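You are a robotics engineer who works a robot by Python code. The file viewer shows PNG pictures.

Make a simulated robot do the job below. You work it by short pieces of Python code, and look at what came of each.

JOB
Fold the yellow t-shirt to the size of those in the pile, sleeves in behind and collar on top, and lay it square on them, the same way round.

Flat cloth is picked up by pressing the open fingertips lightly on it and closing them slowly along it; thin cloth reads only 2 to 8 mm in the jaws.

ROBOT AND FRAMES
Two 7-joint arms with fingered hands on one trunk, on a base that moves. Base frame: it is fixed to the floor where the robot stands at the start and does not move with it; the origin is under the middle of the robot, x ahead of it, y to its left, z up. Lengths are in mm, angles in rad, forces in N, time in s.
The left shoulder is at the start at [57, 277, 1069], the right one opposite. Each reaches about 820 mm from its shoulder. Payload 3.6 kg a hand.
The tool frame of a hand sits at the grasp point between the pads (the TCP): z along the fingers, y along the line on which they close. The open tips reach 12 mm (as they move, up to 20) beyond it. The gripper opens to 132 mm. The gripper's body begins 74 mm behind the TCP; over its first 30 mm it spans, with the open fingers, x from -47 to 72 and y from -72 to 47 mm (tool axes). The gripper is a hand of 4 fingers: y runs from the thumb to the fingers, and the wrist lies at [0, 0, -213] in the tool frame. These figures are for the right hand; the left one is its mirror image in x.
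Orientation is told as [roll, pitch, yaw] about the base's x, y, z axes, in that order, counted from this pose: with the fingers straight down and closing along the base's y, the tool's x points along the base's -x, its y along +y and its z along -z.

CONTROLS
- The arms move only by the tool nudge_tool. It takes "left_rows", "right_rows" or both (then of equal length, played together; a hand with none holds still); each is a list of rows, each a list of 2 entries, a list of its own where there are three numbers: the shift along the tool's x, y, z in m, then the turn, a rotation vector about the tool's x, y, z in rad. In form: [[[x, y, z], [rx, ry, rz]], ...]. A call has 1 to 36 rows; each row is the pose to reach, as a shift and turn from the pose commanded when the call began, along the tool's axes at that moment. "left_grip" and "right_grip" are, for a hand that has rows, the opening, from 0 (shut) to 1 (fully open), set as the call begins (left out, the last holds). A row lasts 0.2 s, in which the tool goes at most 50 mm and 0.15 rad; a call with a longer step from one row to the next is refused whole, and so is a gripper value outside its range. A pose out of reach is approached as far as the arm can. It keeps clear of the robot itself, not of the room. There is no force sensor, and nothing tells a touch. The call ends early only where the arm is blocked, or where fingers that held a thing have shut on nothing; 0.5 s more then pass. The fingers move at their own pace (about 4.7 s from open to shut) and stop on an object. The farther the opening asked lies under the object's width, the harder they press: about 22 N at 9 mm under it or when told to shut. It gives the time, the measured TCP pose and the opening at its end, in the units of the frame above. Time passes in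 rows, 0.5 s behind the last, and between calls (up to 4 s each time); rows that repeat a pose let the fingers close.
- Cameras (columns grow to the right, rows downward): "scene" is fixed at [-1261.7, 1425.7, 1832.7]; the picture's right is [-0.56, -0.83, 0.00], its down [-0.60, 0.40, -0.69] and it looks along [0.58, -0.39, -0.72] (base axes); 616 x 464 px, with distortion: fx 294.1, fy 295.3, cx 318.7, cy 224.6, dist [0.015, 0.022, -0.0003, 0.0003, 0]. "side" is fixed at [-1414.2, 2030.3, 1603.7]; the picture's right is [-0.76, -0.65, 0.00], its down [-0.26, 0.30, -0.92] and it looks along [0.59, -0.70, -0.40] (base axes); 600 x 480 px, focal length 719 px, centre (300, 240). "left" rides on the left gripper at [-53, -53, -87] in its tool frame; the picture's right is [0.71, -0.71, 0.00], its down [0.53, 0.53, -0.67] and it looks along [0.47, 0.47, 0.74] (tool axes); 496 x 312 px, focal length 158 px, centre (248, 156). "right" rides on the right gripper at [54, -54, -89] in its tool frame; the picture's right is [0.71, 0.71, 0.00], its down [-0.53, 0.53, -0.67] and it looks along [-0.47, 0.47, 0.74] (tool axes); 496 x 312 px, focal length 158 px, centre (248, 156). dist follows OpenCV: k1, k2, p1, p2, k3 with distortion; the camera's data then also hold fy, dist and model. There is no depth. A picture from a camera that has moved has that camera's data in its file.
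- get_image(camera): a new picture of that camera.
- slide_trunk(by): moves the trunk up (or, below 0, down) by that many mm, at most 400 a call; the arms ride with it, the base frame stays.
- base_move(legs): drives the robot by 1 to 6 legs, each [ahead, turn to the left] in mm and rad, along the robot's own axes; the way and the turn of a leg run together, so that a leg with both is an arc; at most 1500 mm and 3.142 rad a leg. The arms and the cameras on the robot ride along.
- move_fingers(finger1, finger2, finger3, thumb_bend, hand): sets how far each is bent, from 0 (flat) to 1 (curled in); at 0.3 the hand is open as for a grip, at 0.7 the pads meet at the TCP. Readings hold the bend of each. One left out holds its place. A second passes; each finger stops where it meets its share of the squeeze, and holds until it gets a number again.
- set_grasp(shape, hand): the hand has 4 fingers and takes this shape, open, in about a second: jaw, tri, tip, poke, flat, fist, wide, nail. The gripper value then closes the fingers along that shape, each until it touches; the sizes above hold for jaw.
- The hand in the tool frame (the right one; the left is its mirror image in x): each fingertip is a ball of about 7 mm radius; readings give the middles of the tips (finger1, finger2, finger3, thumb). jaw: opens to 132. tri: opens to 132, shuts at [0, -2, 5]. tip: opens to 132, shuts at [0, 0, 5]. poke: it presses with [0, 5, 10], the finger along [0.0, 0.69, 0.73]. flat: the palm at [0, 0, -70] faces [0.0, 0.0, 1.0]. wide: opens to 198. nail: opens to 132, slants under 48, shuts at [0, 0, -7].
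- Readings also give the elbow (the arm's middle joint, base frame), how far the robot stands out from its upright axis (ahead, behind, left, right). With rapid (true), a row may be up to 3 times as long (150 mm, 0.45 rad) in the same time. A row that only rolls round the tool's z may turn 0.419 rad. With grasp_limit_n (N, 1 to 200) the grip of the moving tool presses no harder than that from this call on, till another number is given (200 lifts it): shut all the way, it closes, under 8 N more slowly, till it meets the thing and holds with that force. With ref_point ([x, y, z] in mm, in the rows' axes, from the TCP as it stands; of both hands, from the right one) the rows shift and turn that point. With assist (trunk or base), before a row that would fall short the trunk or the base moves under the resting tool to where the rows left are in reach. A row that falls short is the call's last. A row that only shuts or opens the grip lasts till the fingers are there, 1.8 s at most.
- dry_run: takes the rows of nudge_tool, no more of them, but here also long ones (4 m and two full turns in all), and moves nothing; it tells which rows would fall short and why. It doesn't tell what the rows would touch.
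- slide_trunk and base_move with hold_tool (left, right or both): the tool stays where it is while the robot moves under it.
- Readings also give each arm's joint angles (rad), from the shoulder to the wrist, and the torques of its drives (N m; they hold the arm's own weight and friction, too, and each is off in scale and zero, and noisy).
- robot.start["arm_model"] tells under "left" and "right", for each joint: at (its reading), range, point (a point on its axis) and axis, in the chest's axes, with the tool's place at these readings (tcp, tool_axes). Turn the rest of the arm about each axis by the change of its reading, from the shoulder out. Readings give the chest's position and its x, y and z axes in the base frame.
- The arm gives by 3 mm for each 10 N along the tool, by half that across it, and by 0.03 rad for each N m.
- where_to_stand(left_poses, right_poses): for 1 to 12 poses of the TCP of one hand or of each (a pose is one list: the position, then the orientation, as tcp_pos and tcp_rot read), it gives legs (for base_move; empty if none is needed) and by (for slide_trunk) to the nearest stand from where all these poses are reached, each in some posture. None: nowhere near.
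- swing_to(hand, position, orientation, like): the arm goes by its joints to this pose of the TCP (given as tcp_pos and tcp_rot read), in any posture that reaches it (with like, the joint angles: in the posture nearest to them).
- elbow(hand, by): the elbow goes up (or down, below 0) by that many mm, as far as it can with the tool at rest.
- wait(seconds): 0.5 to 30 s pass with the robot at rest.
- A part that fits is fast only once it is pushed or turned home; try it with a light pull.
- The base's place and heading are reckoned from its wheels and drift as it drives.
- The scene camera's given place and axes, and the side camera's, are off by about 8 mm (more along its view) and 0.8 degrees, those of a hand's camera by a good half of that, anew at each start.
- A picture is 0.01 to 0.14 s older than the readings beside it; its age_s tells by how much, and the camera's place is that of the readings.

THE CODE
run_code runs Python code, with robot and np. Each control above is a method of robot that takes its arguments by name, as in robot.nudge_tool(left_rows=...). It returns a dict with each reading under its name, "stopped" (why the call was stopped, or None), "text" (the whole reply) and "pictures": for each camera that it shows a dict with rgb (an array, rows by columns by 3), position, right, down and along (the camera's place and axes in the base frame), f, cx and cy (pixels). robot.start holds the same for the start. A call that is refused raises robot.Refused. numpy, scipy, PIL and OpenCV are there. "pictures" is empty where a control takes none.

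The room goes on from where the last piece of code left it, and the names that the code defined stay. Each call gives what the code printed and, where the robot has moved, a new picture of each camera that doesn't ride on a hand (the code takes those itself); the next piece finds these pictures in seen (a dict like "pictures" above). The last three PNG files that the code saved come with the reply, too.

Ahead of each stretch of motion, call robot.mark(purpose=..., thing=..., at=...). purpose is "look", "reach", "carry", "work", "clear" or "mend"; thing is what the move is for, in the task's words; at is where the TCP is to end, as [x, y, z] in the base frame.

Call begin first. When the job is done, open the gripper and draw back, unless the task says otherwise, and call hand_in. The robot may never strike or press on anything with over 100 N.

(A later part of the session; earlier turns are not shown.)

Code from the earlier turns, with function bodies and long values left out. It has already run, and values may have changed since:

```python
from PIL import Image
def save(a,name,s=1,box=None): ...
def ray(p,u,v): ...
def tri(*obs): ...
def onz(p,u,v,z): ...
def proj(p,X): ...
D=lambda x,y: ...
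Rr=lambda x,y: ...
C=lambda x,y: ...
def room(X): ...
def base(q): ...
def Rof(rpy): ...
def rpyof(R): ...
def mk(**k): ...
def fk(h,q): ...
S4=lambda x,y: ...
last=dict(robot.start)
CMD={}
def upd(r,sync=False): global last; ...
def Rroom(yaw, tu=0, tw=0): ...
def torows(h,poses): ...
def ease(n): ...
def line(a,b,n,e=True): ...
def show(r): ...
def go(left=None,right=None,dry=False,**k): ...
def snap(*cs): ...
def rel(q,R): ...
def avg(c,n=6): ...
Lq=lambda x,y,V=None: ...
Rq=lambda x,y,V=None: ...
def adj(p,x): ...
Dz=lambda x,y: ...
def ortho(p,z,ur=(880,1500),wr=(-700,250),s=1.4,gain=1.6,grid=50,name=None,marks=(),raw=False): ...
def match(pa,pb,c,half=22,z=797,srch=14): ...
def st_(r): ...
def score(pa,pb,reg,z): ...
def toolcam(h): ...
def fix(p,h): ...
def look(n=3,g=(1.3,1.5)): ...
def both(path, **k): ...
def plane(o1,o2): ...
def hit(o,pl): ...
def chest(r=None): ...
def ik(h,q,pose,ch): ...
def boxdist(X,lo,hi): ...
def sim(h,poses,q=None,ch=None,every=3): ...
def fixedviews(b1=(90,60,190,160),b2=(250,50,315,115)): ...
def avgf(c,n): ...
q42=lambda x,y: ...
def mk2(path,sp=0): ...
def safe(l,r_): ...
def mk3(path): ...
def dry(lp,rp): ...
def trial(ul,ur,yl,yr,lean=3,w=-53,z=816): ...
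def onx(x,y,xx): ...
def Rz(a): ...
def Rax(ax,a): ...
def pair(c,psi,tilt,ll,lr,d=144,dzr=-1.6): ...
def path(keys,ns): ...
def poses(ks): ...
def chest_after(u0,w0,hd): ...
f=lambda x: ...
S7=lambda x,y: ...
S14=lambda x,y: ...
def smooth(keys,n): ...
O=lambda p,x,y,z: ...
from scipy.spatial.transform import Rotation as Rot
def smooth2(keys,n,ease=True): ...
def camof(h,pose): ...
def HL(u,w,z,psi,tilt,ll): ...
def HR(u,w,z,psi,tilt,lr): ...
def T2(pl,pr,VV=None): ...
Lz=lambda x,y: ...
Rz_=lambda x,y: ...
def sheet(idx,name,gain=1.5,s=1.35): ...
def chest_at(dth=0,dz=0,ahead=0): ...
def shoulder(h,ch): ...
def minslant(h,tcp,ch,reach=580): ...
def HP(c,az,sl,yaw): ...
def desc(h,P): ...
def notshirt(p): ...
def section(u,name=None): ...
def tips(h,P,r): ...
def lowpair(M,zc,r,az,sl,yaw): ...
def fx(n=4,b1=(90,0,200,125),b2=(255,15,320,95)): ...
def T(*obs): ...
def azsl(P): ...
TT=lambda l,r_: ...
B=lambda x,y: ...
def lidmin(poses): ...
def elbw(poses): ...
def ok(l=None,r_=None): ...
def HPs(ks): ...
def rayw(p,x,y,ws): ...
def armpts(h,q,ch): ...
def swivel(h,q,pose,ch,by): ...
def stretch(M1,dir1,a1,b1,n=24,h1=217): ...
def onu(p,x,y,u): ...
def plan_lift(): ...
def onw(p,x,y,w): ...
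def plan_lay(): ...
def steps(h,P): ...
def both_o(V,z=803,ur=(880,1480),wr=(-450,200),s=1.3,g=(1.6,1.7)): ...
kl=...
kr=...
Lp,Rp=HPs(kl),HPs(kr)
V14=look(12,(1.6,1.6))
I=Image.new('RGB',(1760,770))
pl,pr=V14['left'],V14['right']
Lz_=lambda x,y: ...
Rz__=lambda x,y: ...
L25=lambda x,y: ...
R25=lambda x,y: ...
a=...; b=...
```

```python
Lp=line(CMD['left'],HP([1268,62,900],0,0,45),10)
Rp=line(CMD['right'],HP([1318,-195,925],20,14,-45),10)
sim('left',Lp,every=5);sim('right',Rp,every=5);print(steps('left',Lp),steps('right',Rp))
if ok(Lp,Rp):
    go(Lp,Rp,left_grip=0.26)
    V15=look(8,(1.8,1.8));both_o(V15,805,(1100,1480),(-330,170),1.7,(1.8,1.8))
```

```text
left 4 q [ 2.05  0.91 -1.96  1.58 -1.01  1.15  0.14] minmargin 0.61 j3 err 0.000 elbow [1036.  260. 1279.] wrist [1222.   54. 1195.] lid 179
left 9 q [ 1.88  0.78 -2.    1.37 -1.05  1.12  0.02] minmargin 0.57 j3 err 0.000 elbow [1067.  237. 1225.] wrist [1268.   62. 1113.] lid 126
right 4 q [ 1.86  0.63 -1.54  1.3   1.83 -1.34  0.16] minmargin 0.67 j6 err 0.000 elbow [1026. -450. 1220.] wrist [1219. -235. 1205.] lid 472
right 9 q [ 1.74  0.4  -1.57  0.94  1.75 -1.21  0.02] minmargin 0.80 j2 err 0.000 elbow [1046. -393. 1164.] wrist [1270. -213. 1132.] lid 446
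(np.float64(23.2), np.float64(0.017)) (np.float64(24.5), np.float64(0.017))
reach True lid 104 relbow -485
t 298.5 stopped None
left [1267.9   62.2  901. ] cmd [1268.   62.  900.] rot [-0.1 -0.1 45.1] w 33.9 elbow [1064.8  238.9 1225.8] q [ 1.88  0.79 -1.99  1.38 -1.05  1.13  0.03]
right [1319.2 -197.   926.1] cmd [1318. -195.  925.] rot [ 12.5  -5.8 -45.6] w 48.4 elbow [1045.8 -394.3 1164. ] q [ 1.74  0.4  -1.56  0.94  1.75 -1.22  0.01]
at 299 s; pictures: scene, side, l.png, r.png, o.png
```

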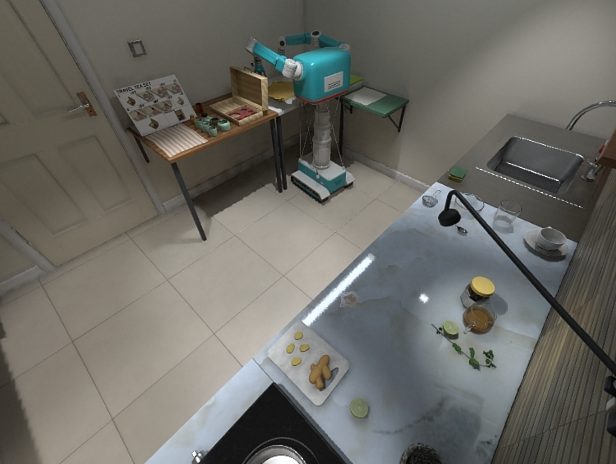

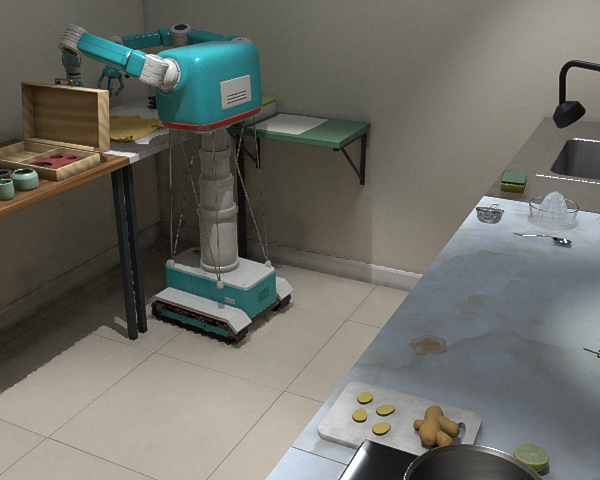

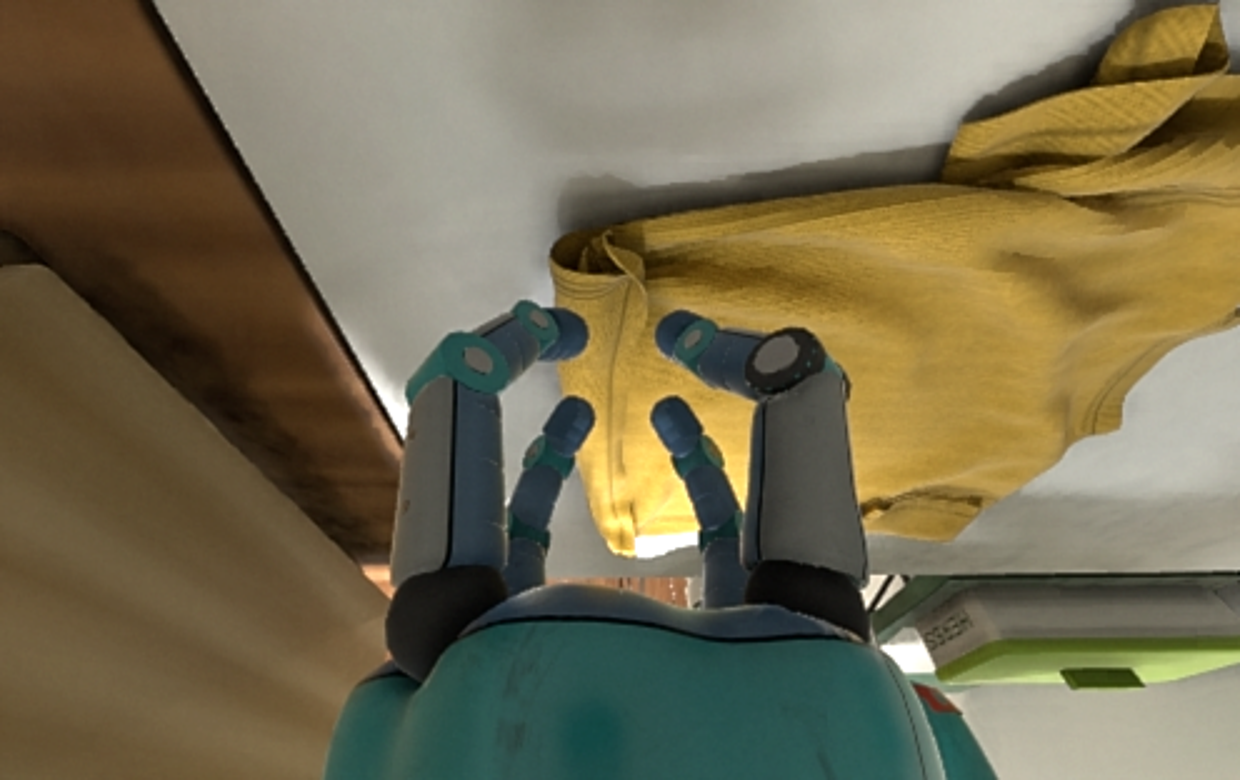

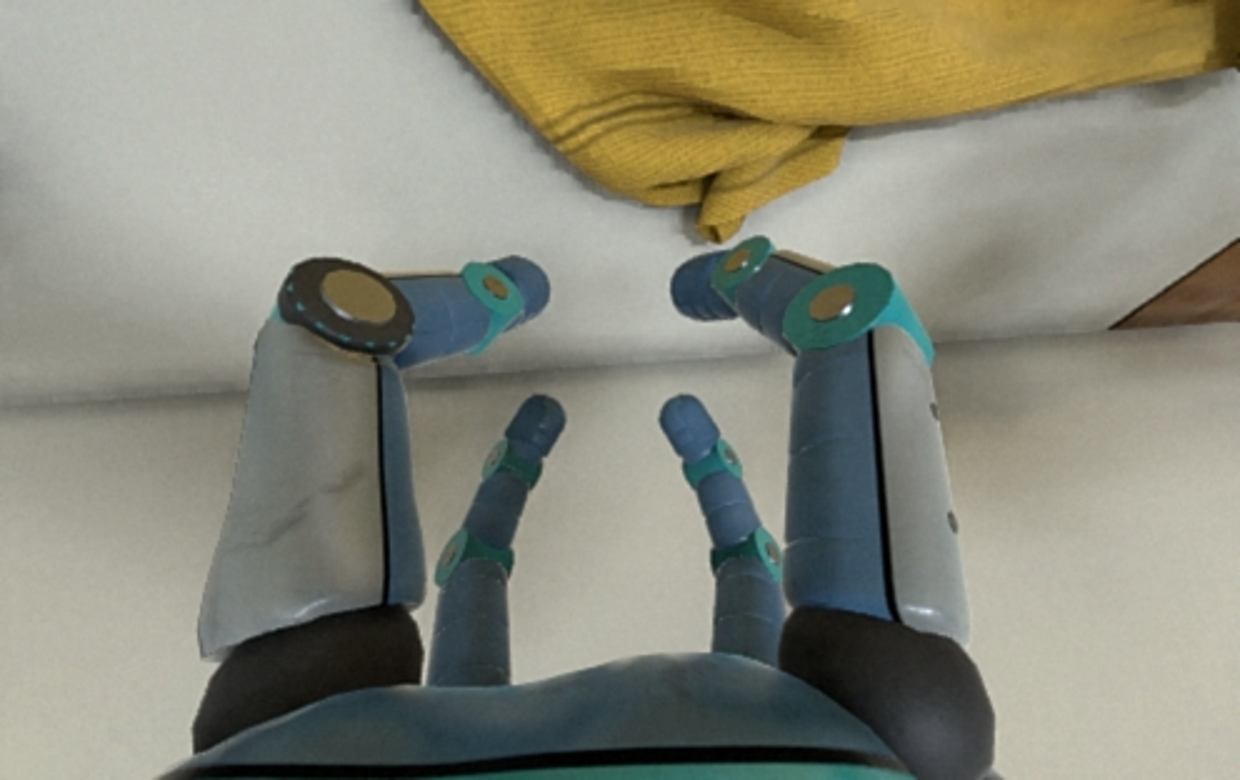

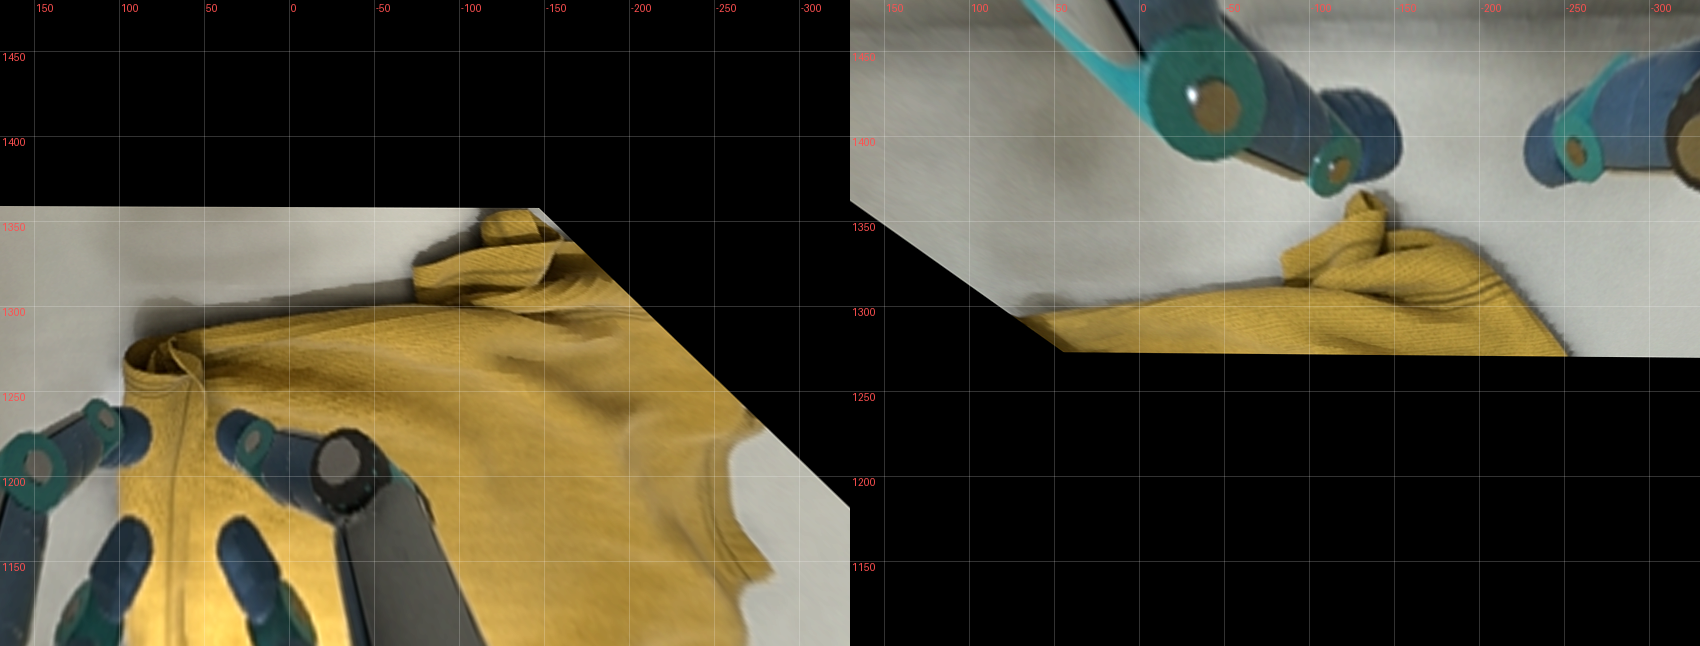

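```python
pl2,pr2=V15['left'],V15['right']
a=Image.fromarray(np.clip(pl2['rgb']*2.3,0,255).astype(np.uint8)).crop((205,70,285,150)).resize((880,880),Image.LANCZOS)
b=Image.fromarray(np.clip(pl2['rgb']*2.3,0,255).astype(np.uint8)).crop((366,0,496,110)).resize((1040,880),Image.LANCZOS)
I=Image.new('RGB',(1920,880));I.paste(a,(0,0));I.paste(b,(880,0));I.save('o.png')
Image.fromarray(np.clip(pr2['rgb']*2.3,0,255).astype(np.uint8)).crop((200,10,360,110)).resize((1280,800),Image.LANCZOS).save('r.png')
```

```text
at 299 s; pictures: o.png, r.png
```

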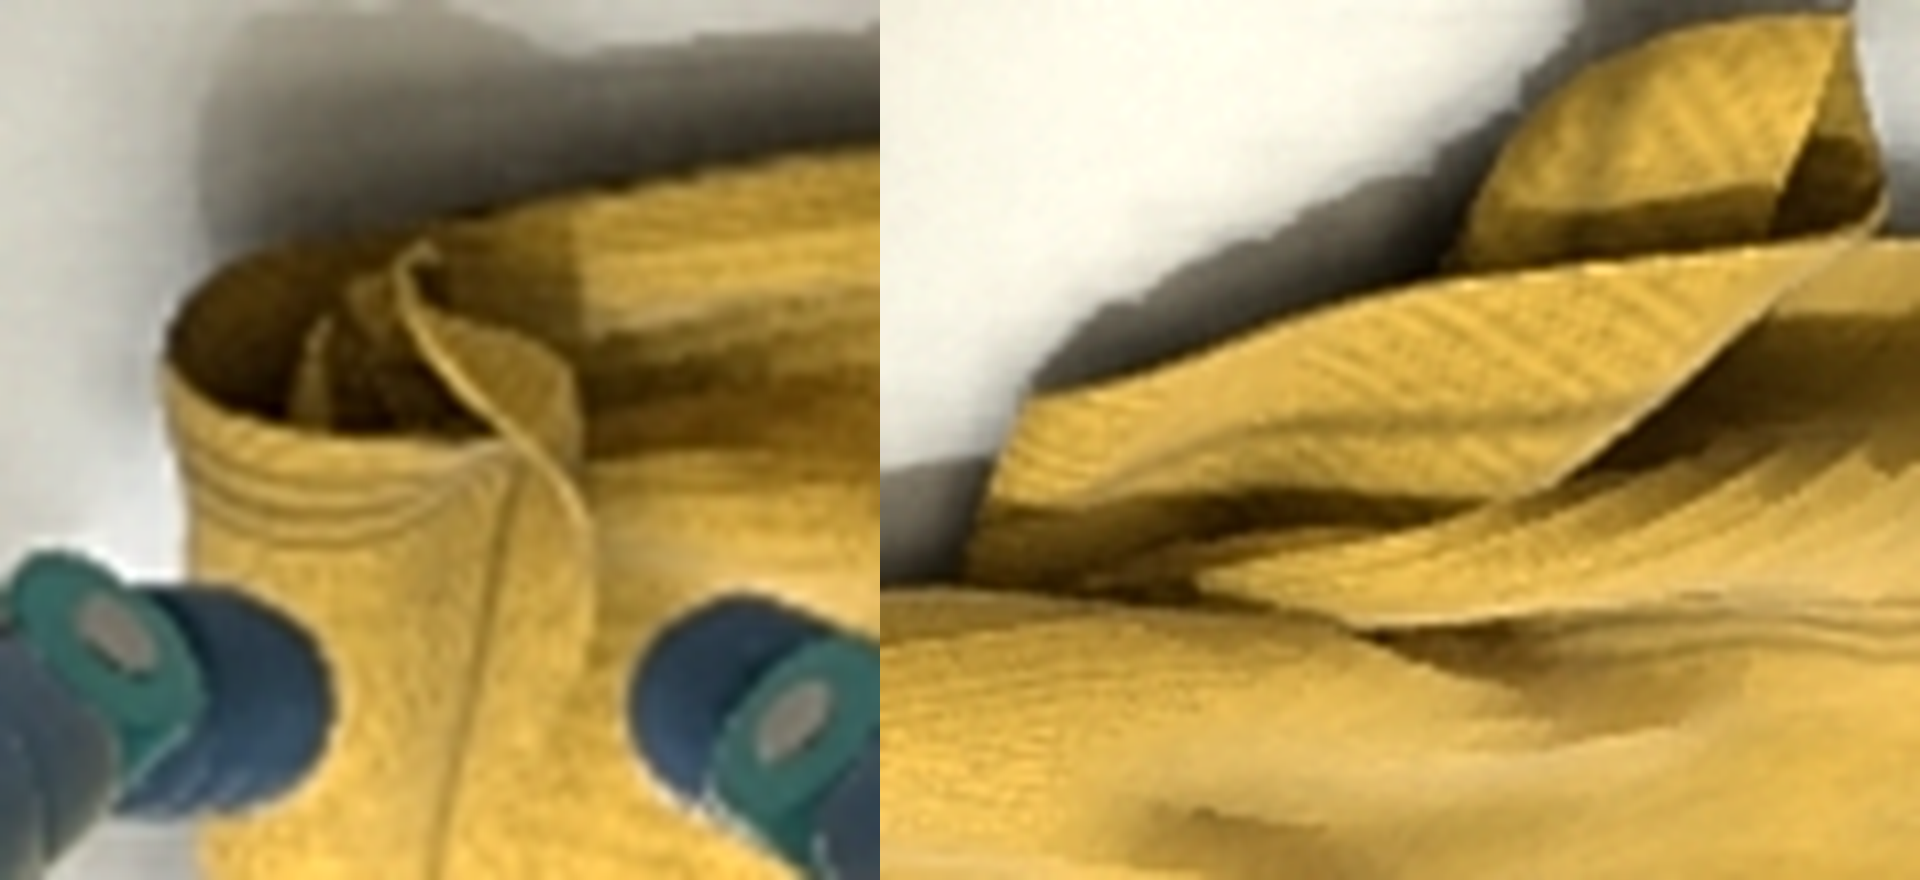

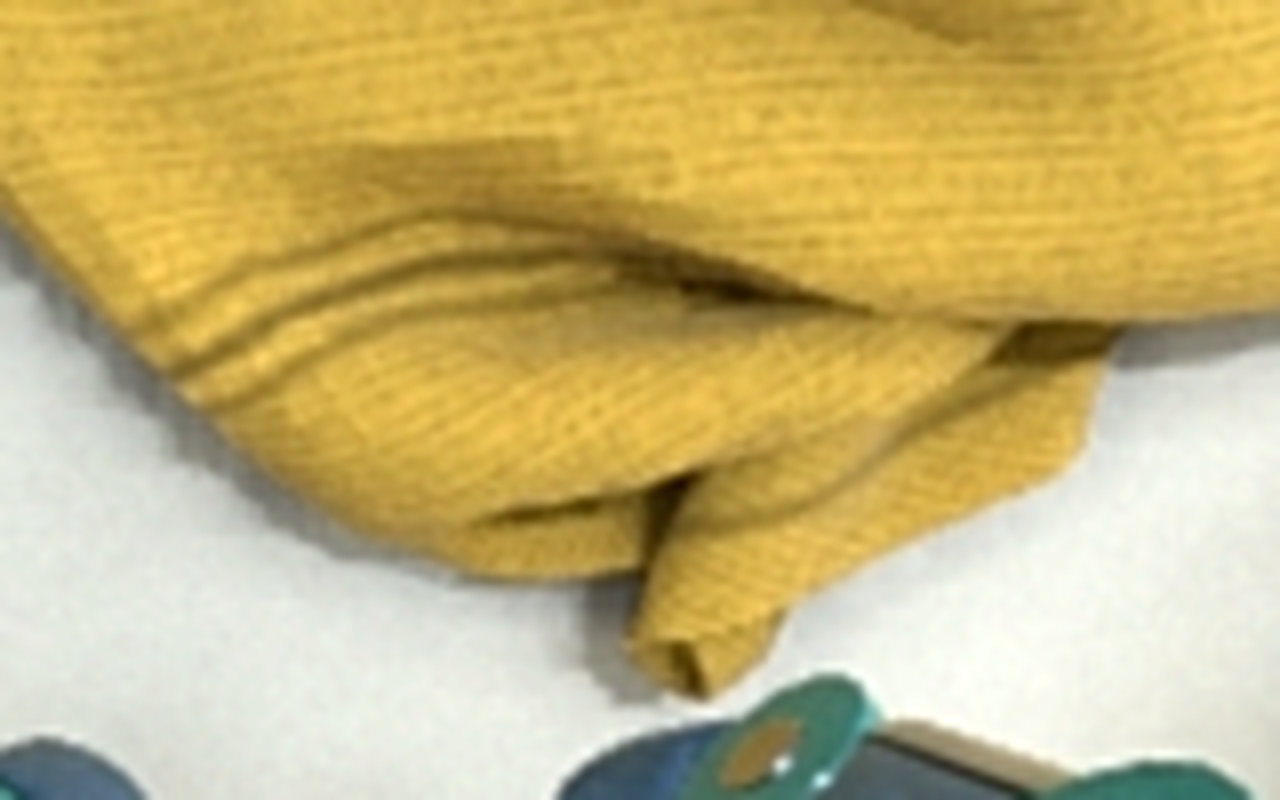

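```python
for n,a,b in [('tip',(197.7,17.5),(243.2,92.7)),('foldc',(183.6,23.2),(220,102.7)),('bend',(214.5,43.6),(258.6,118.2)),('seamhem',(208.2,35),(251,112)),('finlow',(210,26),(257,105)),('seamfold',(186.2,34.5),(221.5,112))]:
    print(n,T((pl,*a),(pl2,*b)))
print('neckfar',T((pl,376,50),(pl2,496,126)),'necknear',T((pl,360,95.2),(pl2,448,172)))
for n,a,b in [('curltip',(486.6,1.9),(288,96.9)),('curl2',(491.6,25),(279,90.6)),('cufflow',(384.8,49.4),(335.6,66.9)),('pit',(376.6,72),(339.5,50.5)),('cuffin',(449,61),(287,69)),('crease',(427,79),(308,49))]:
    print(n,T((pl2,*a),(pr2,*b)))
print('curltip RR',T((pr2,288,96.9),(pl2,486.6,1.9)), room(onz(pr2,288,96.9,800)),room(onz(pr2,288,96.9,820)))
```

```text
tip (array([1286.,   70.,  819.]), [1.5, 1.5])
foldc (array([1278.,   93.,  826.]), [0.0, 0.0])
bend (array([1251.,   50.,  810.]), [0.0, 0.0])
seamhem (array([1263.,   59.,  817.]), [0.6, 0.6])
finlow (array([1275.,   53.,  824.]), [0.1, 0.1])
seamfold (array([1264.,   94.,  819.]), [0.1, 0.1])
neckfar (array([1235., -277.,  804.]), [1.2, 1.2]) necknear (array([1146., -281.,  808.]), [0.1, 0.1])
curltip (array([1359., -133.,  813.]), [2.4, 2.4])
curl2 (array([1345., -148.,  818.]), [3.4, 3.4])
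cufflow (array([1327.,  -78.,  801.]), [4.5, 4.5])
pit (array([1307.,  -81.,  802.]), [6.2, 6.2])
cuffin (array([1319., -141.,  813.]), [6.1, 6.1])
crease (array([1302., -125.,  816.]), [3.3, 3.3])
curltip RR (array([1359., -133.,  813.]), [2.4, 2.4]) [1370.7 -128.7  800. ] [1356.3 -136.4  820. ]
at 299 s; pictures: none, as the robot has not moved
```

```python
for sl in (10,13,16,19,22):
    P=HP([1352,-137,820],22,sl,-23);t=robot.dry_run(right_rows=torows('right',line(CMD['right'],P,6)))['text'];q,e=ik('right',last['right_joint angles'],P,chest());print(sl,t[:60],q.round(2),round(e,3))
Lp=line(CMD['left'],HP([1272,66,824],0,0,45),6);sim('left',Lp+line(Lp[-1],HP([1290,150,850],180,10,45),4),every=2)
```

```text
10 right hand would fall short: row 4, 5, 6 (row 4: the arm is  [ 1.58 -0.1  -1.53  0.14  1.78 -1.23 -0.71] 0.129
13 right hand would fall short: row 5, 6 (row 5: the arm is str [ 1.58 -0.09 -1.53  0.16  1.76 -1.17 -0.71] 0.093
16 right hand would fall short: row 5, 6 (row 5: the arm is str [ 1.58 -0.09 -1.53  0.17  1.74 -1.11 -0.69] 0.055
19 every row is in reach
right fingertips at the last pose, as  [ 1.57 -0.04 -1.54  0.27  1.71 -1.04 -0.63] 0.006
22 every row is in reach
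right fingertips at the last pose, as  [ 1.57  0.08 -1.57  0.52  1.64 -0.97 -0.47] 0.0
left 1 q [ 1.84  0.77 -2.    1.36 -1.07  1.09  0.03] minmargin 0.56 j3 err 0.000 elbow [1071.  236. 1211.] wrist [1269.   63. 1090.] lid 113
left 3 q [ 1.79  0.74 -2.02  1.33 -1.09  1.04  0.03] minmargin 0.55 j3 err 0.000 elbow [1076.  232. 1193.] wrist [1271.   65. 1059.] lid 97
left 5 q [ 1.75  0.72 -2.02  1.3  -1.1   1.01  0.02] minmargin 0.54 j3 err 0.000 elbow [1080.  229. 1179.] wrist [1272.   66. 1037.] lid 85
left 7 q [ 1.71  0.76 -1.99  1.18 -1.02  1.15 -0.16] minmargin 0.57 j3 err 0.000 elbow [1077.  246. 1173.] wrist [1300.  108. 1049.] lid 69
left 9 q [ 1.67  0.78 -1.97  1.01 -0.95  1.31 -0.33] minmargin 0.60 j3 err 0.000 elbow [1076.  252. 1163.] wrist [1327.  150. 1060.] lid 53
at 299 s; pictures: scene, side
```

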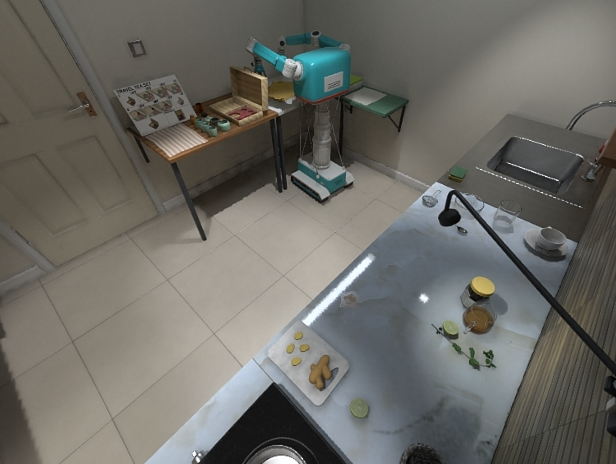

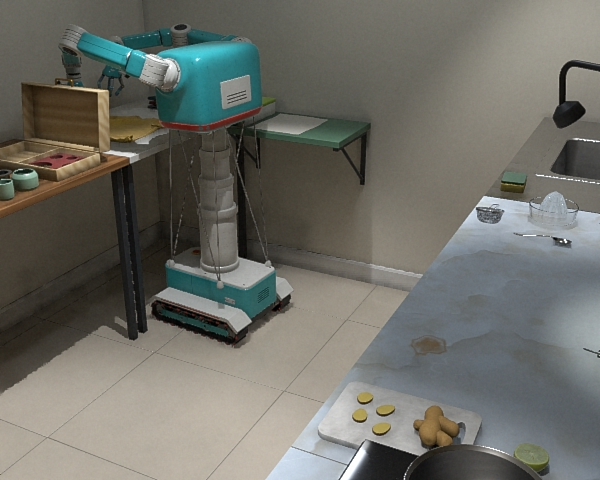

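```python
robot.mark(purpose='reach',thing='yellow t-shirt hem corner',at=[float(x) for x in base(np.array([1272,66,824.]))])
r=robot.elbow(hand='left',by=45);upd(r);show(r)
Lp=line(CMD['left'],HP([1272,66,824],0,0,45),7)
Rp=line(CMD['right'],HP([1345,-140,868],22,21,-23),7)
sim('left',Lp+line(Lp[-1],HP([1290,150,850],90,20,45),4),every=2)
if ok(Lp,Rp):
    go(Lp,Rp,right_grip=0.26)
    V16=look(4,(2.0,2.0))
```

```text
t 299.7 stopped None
left [1268.6   62.4  900.6] cmd [1268.   62.  900.] rot [-0.1 -0.2 45.1] w 33.9 elbow [1054.7  182.6 1272. ] q [ 2.1   0.63 -2.43  1.37 -0.61  0.91 -0.19]
right [1319.7 -196.5  925.4] cmd [1318. -195.  925.] rot [ 12.5  -5.8 -45.6] w 48.4 elbow [1045.9 -393.4 1163.8] q [ 1.74  0.4  -1.56  0.93  1.75 -1.22  0.01]
left 1 q [ 2.06  0.61 -2.43  1.35 -0.61  0.88 -0.2 ] minmargin 0.13 j3 err 0.000 elbow [1062.  181. 1259.] wrist [1269.   63. 1094.] lid 156
left 3 q [ 2.01  0.59 -2.44  1.33 -0.62  0.84 -0.2 ] minmargin 0.13 j3 err 0.000 elbow [1069.  178. 1242.] wrist [1270.   64. 1068.] lid 145
left 5 q [ 1.96  0.57 -2.44  1.31 -0.63  0.81 -0.2 ] minmargin 0.12 j3 err 0.000 elbow [1074.  175. 1226.] wrist [1272.   66. 1044.] lid 135
left 7 q [ 1.96  0.54 -2.48  1.28 -0.65  0.84 -0.19] minmargin 0.09 j3 err 0.000 elbow [1075.  170. 1224.] wrist [1276.   68. 1042.] lid 136
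left 9 q [ 1.99  0.5  -2.59  1.23 -0.71  0.95 -0.17] minmargin -0.02 j3 err 0.000 elbow [1074.  155. 1228.] wrist [1286.   74. 1049.] lid 132
left 10 q [ 1.99  0.48 -2.62  1.21 -0.74  0.98 -0.17] minmargin -0.05 j3 err 0.000 elbow [1074.  151. 1228.] wrist [1290.   77. 1050.] lid 120
reach True lid 117 relbow -389
t 301.4 stopped None
left [1271.9   66.4  824.7] cmd [1272.   66.  824.] rot [-0.1 -0.1 45.1] w 33.9 elbow [1078.   205.7 1205. ] q [ 1.86  0.66 -2.23  1.31 -0.9   0.9  -0.06]
right [1346.7 -142.4  869. ] cmd [1345. -140.  868.] rot [ 14.9 -14.7 -25.2] w 33.5 elbow [1044.7 -339.6 1116.8] q [ 1.66  0.19 -1.56  0.7   1.66 -1.04 -0.38]
at 301 s; pictures: scene, side, l.png, r.png
```

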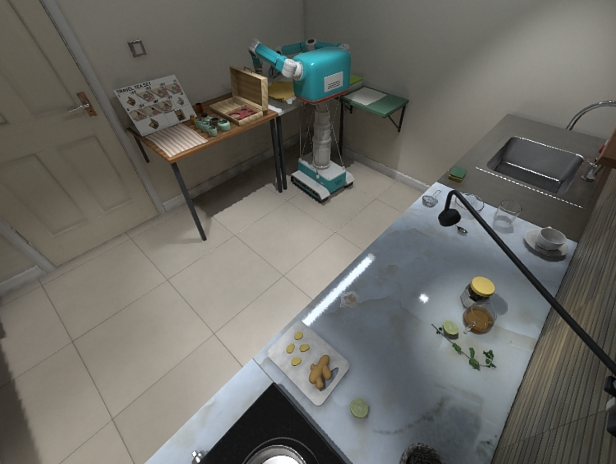

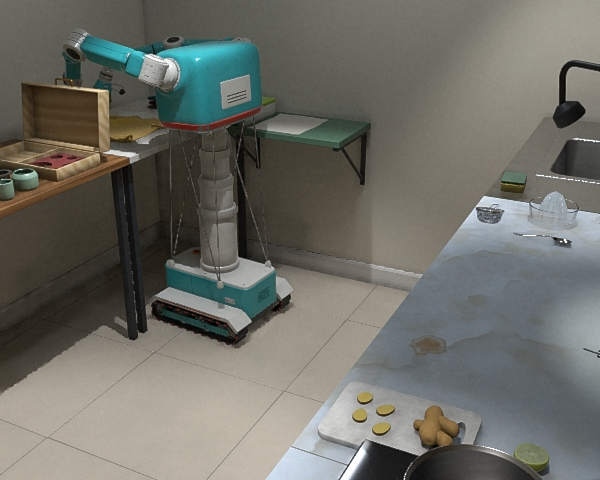

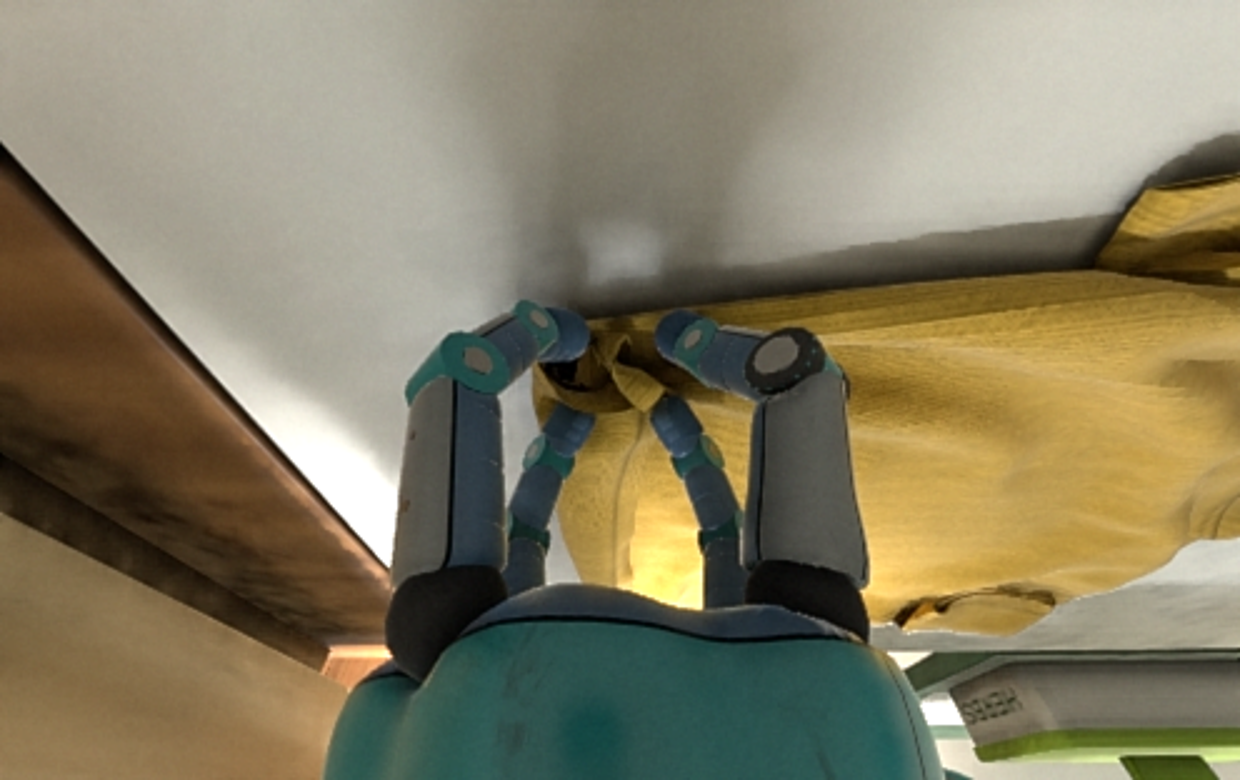

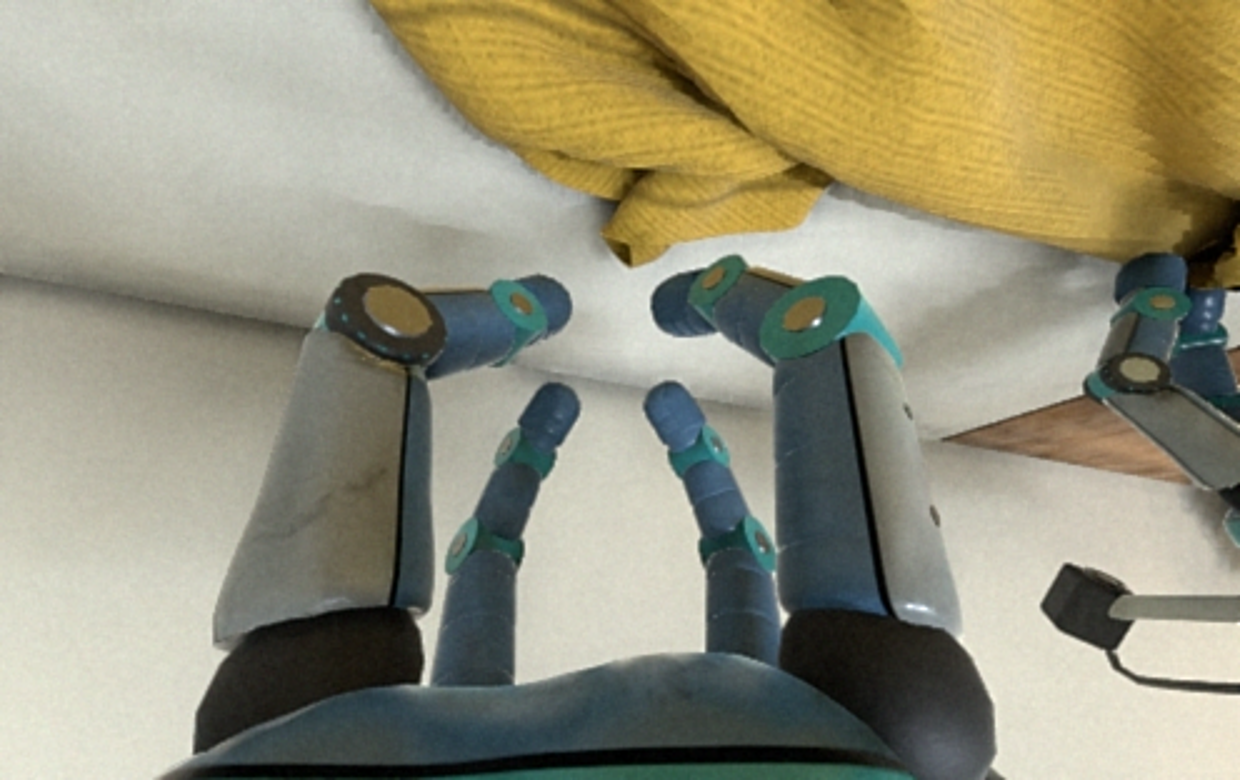

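```python
P=CMD['left']
Lp=[P]*8+line(P,HP([1274,78,850],90,6,45),4)
robot.mark(purpose='work',thing='yellow t-shirt hem',at=[float(x) for x in base(np.array([1290,150,840.]))])
go(Lp,None,left_grip=0.0);print(last['left_fingertips'])
V17=look(4,(2.0,2.0))
```

```text
t 305.9 stopped None
left [1274.2   77.9  851.5] cmd [1274.   78.  850.] rot [ 4.  -4.2 45.1] w 0.0 elbow [1075.2  202.3 1217.9] q [ 1.9   0.66 -2.22  1.31 -0.96  1.02 -0.  ]
right [1346.5 -141.7  868.7] cmd [1345. -140.  868.] rot [ 15.  -14.7 -25.3] w 33.5 elbow [1044.1 -338.3 1115.8] q [ 1.66  0.18 -1.56  0.7   1.66 -1.04 -0.38]
[[-9.1, -0.4, 7.9], [-0.4, 6.7, 9.6], [8.4, 0.4, 7.5], [-0.2, -8.2, 6.9]]
at 306 s; pictures: scene, side, l.png, r.png
```

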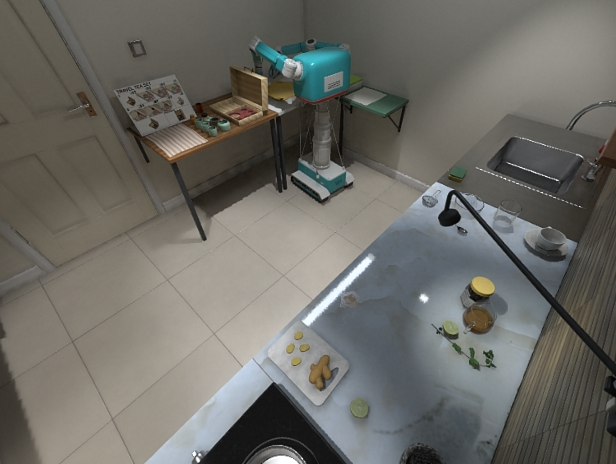

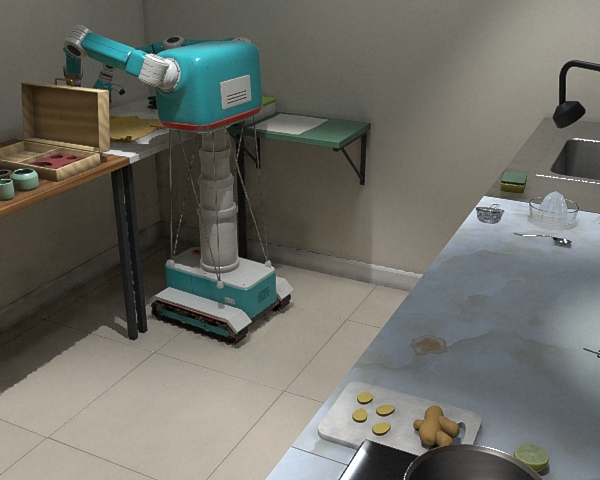

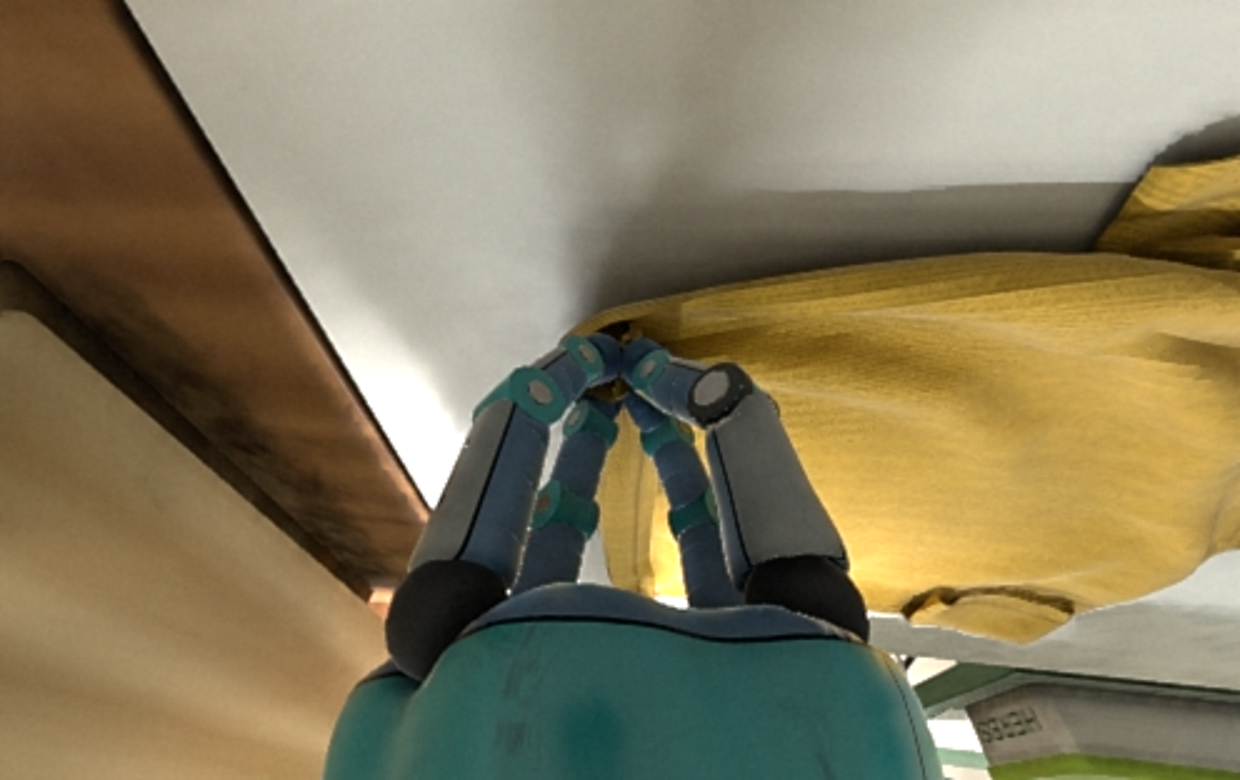

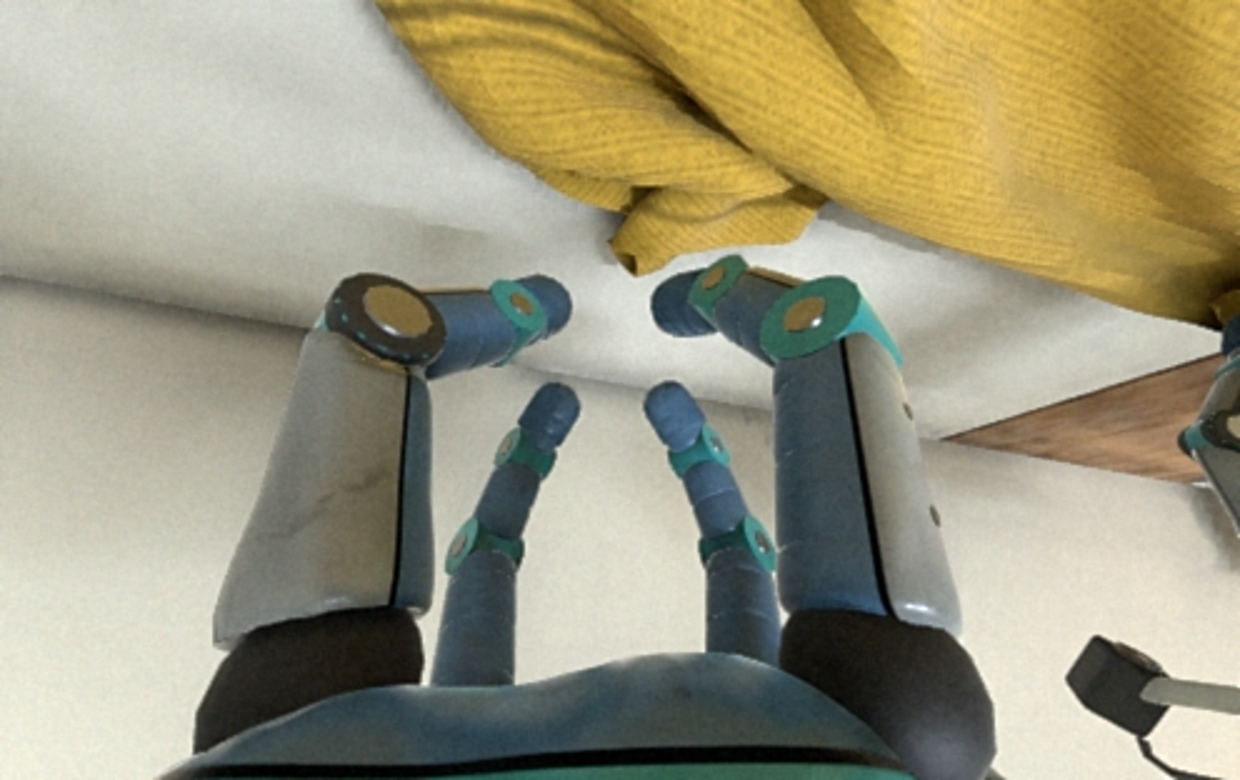

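```python
p16,p17=V16['right'],V17['right']
for n,a,b,c in [('curltip',(288,96.9),(632/2.5,266/2.5),(638/2.5,276/2.5)),('curl2',(279,90.6),(602/2.5,234/2.5),(610/2.5,243/2.5)),('cufflow',(335.6,66.9),(801/2.5,227/2.5),(797/2.5,240/2.5)),('cuffin',(287,69),(645/2.5,172/2.5),(652/2.5,190/2.5))]:
    X,e=T((pr2,*a),(p16,*b));print(n,X,e,room(onz(p17,*c,X[2])))
Image.fromarray(np.clip(p17['rgb']*2.3,0,255).astype(np.uint8)).crop((190,40,350,140)).resize((1280,800),Image.LANCZOS).save('r.png')
Image.fromarray(np.clip(V17['left']['rgb']*2.6,0,255).astype(np.uint8)).crop((200,100,320,200)).resize((1080,900),Image.LANCZOS).save('l.png')
print(tips('right',HP([1350,-135,820],22,21,-23),24))
```

```text
curltip [1362. -132.  812.] [1.7, 1.7] [1366.2 -124.8  812. ]
curl2 [1355. -145.  808.] [0.9, 0.9] [1358.5 -139.2  808. ]
cufflow [1321.  -92.  820.] [0.5, 0.5] [1325.   -88.2  820. ]
cuffin [1325. -142.  814.] [0.8, 0.8] [1329.9 -136.4  814. ]
[[1331. -124.  809.]
 [1360. -113.  821.]
 [1373. -144.  821.]
 [1343. -156.  809.]]
at 306 s; pictures: r.png, l.png
```

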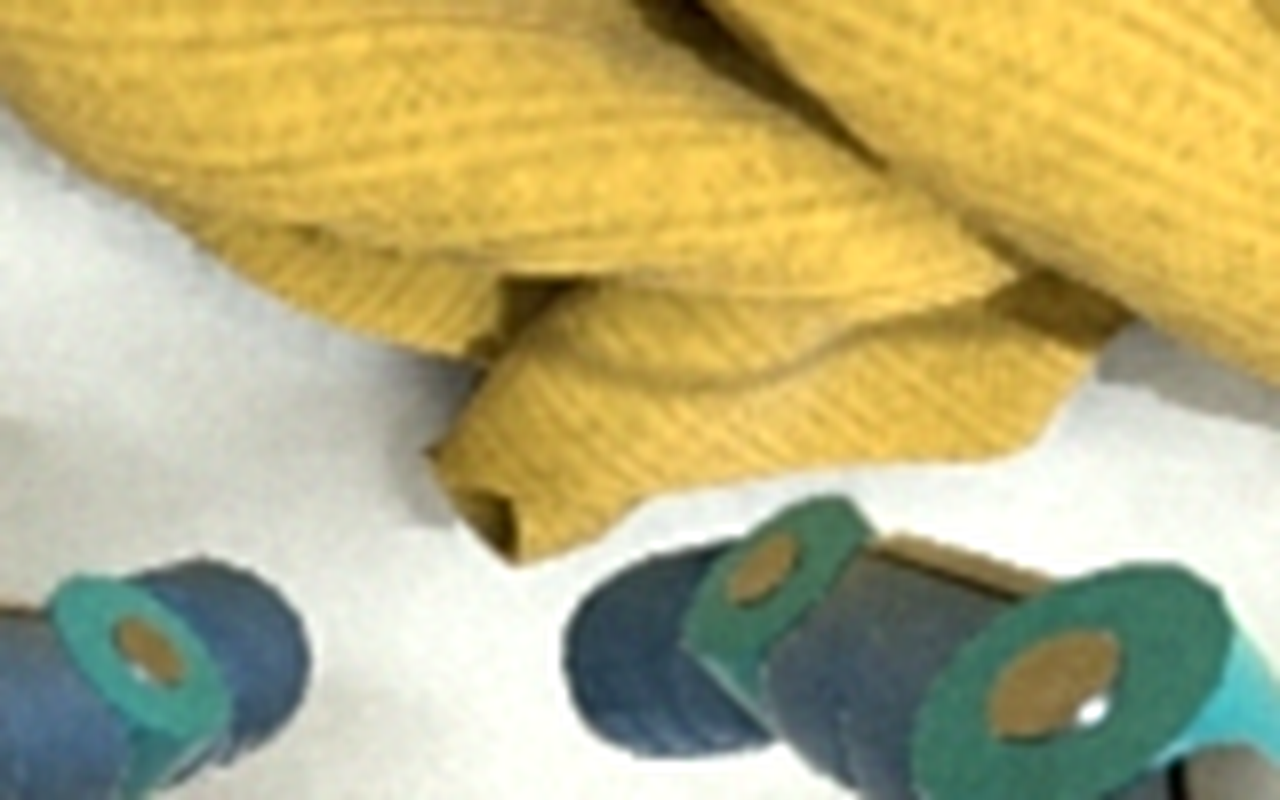

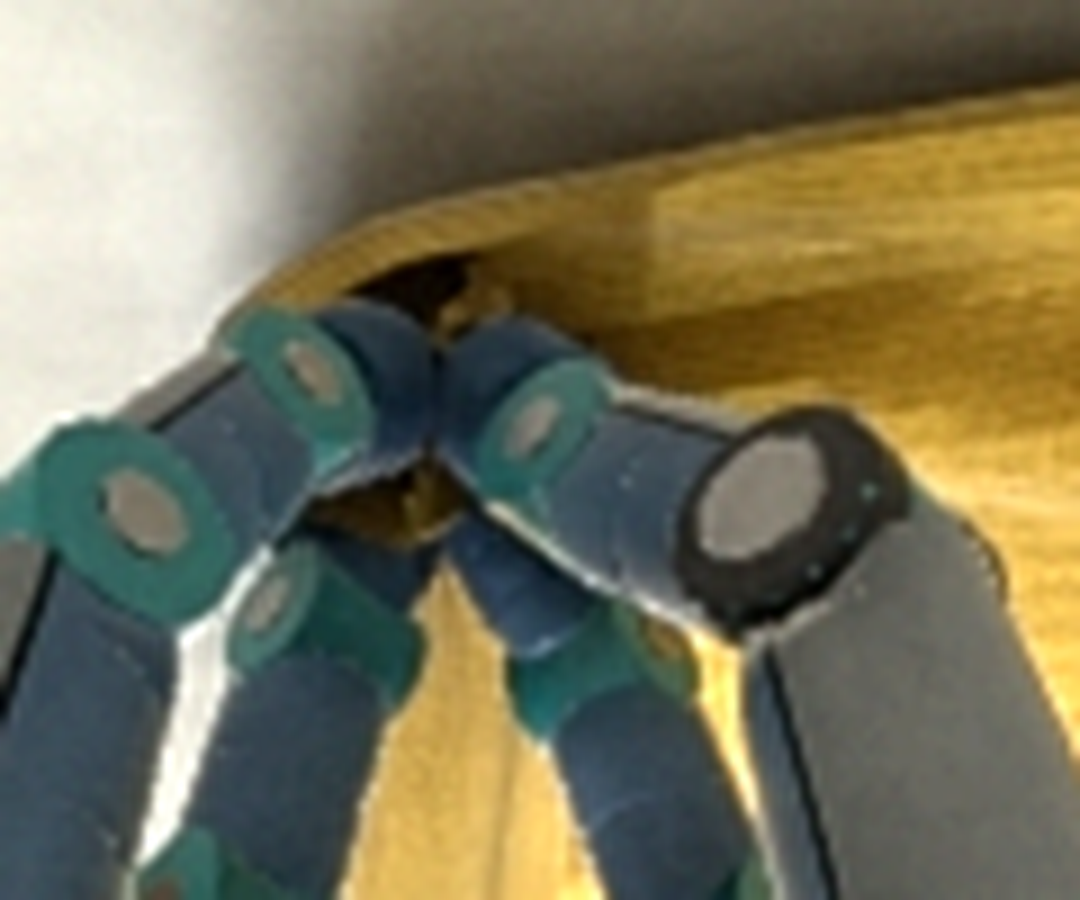

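```python
P1=HP([1351,-129,819],22,22,-23);P2=HP([1351,-129,815],22,22,-23)
print(tips('right',P1,24))
Rp=line(CMD['right'],P1,6);sim('right',Rp+[P2],every=7)
if ok(None,Rp+[P2]):
    robot.mark(purpose='reach',thing='yellow t-shirt far sleeve',at=[float(x) for x in P1[0]])
    go(None,Rp)
    V18=look(3,(2.0,2.0));save(np.clip(V18['right']['rgb']*2.0,0,255).astype(np.uint8),'r.png',2.5)
```

```text
[[1332. -118.  808.]
 [1361. -107.  821.]
 [1374. -138.  821.]
 [1344. -150.  808.]]
right 6 q [ 1.56  0.03 -1.57  0.45  1.65 -0.97 -0.49] minmargin 0.42 j4 err 0.000 elbow [1033. -301. 1074.] wrist [1277. -159. 1012.] lid 385
reach True lid 999 relbow -335
t 307.5 stopped None
left [1274.3   77.6  851.4] cmd [1274.   78.  850.] rot [ 4.  -4.1 45.1] w 0.0 elbow [1075.2  202.3 1217.9] q [ 1.9   0.66 -2.22  1.31 -0.96  1.01 -0.  ]
right [1352.6 -130.7  820.9] cmd [1351. -129.  819.] rot [ 15.7 -15.4 -25.3] w 33.5 elbow [1034.7 -306.  1079. ] q [ 1.57  0.05 -1.55  0.48  1.63 -0.98 -0.48]
at 307 s; pictures: scene, side, l.png, r.png
```

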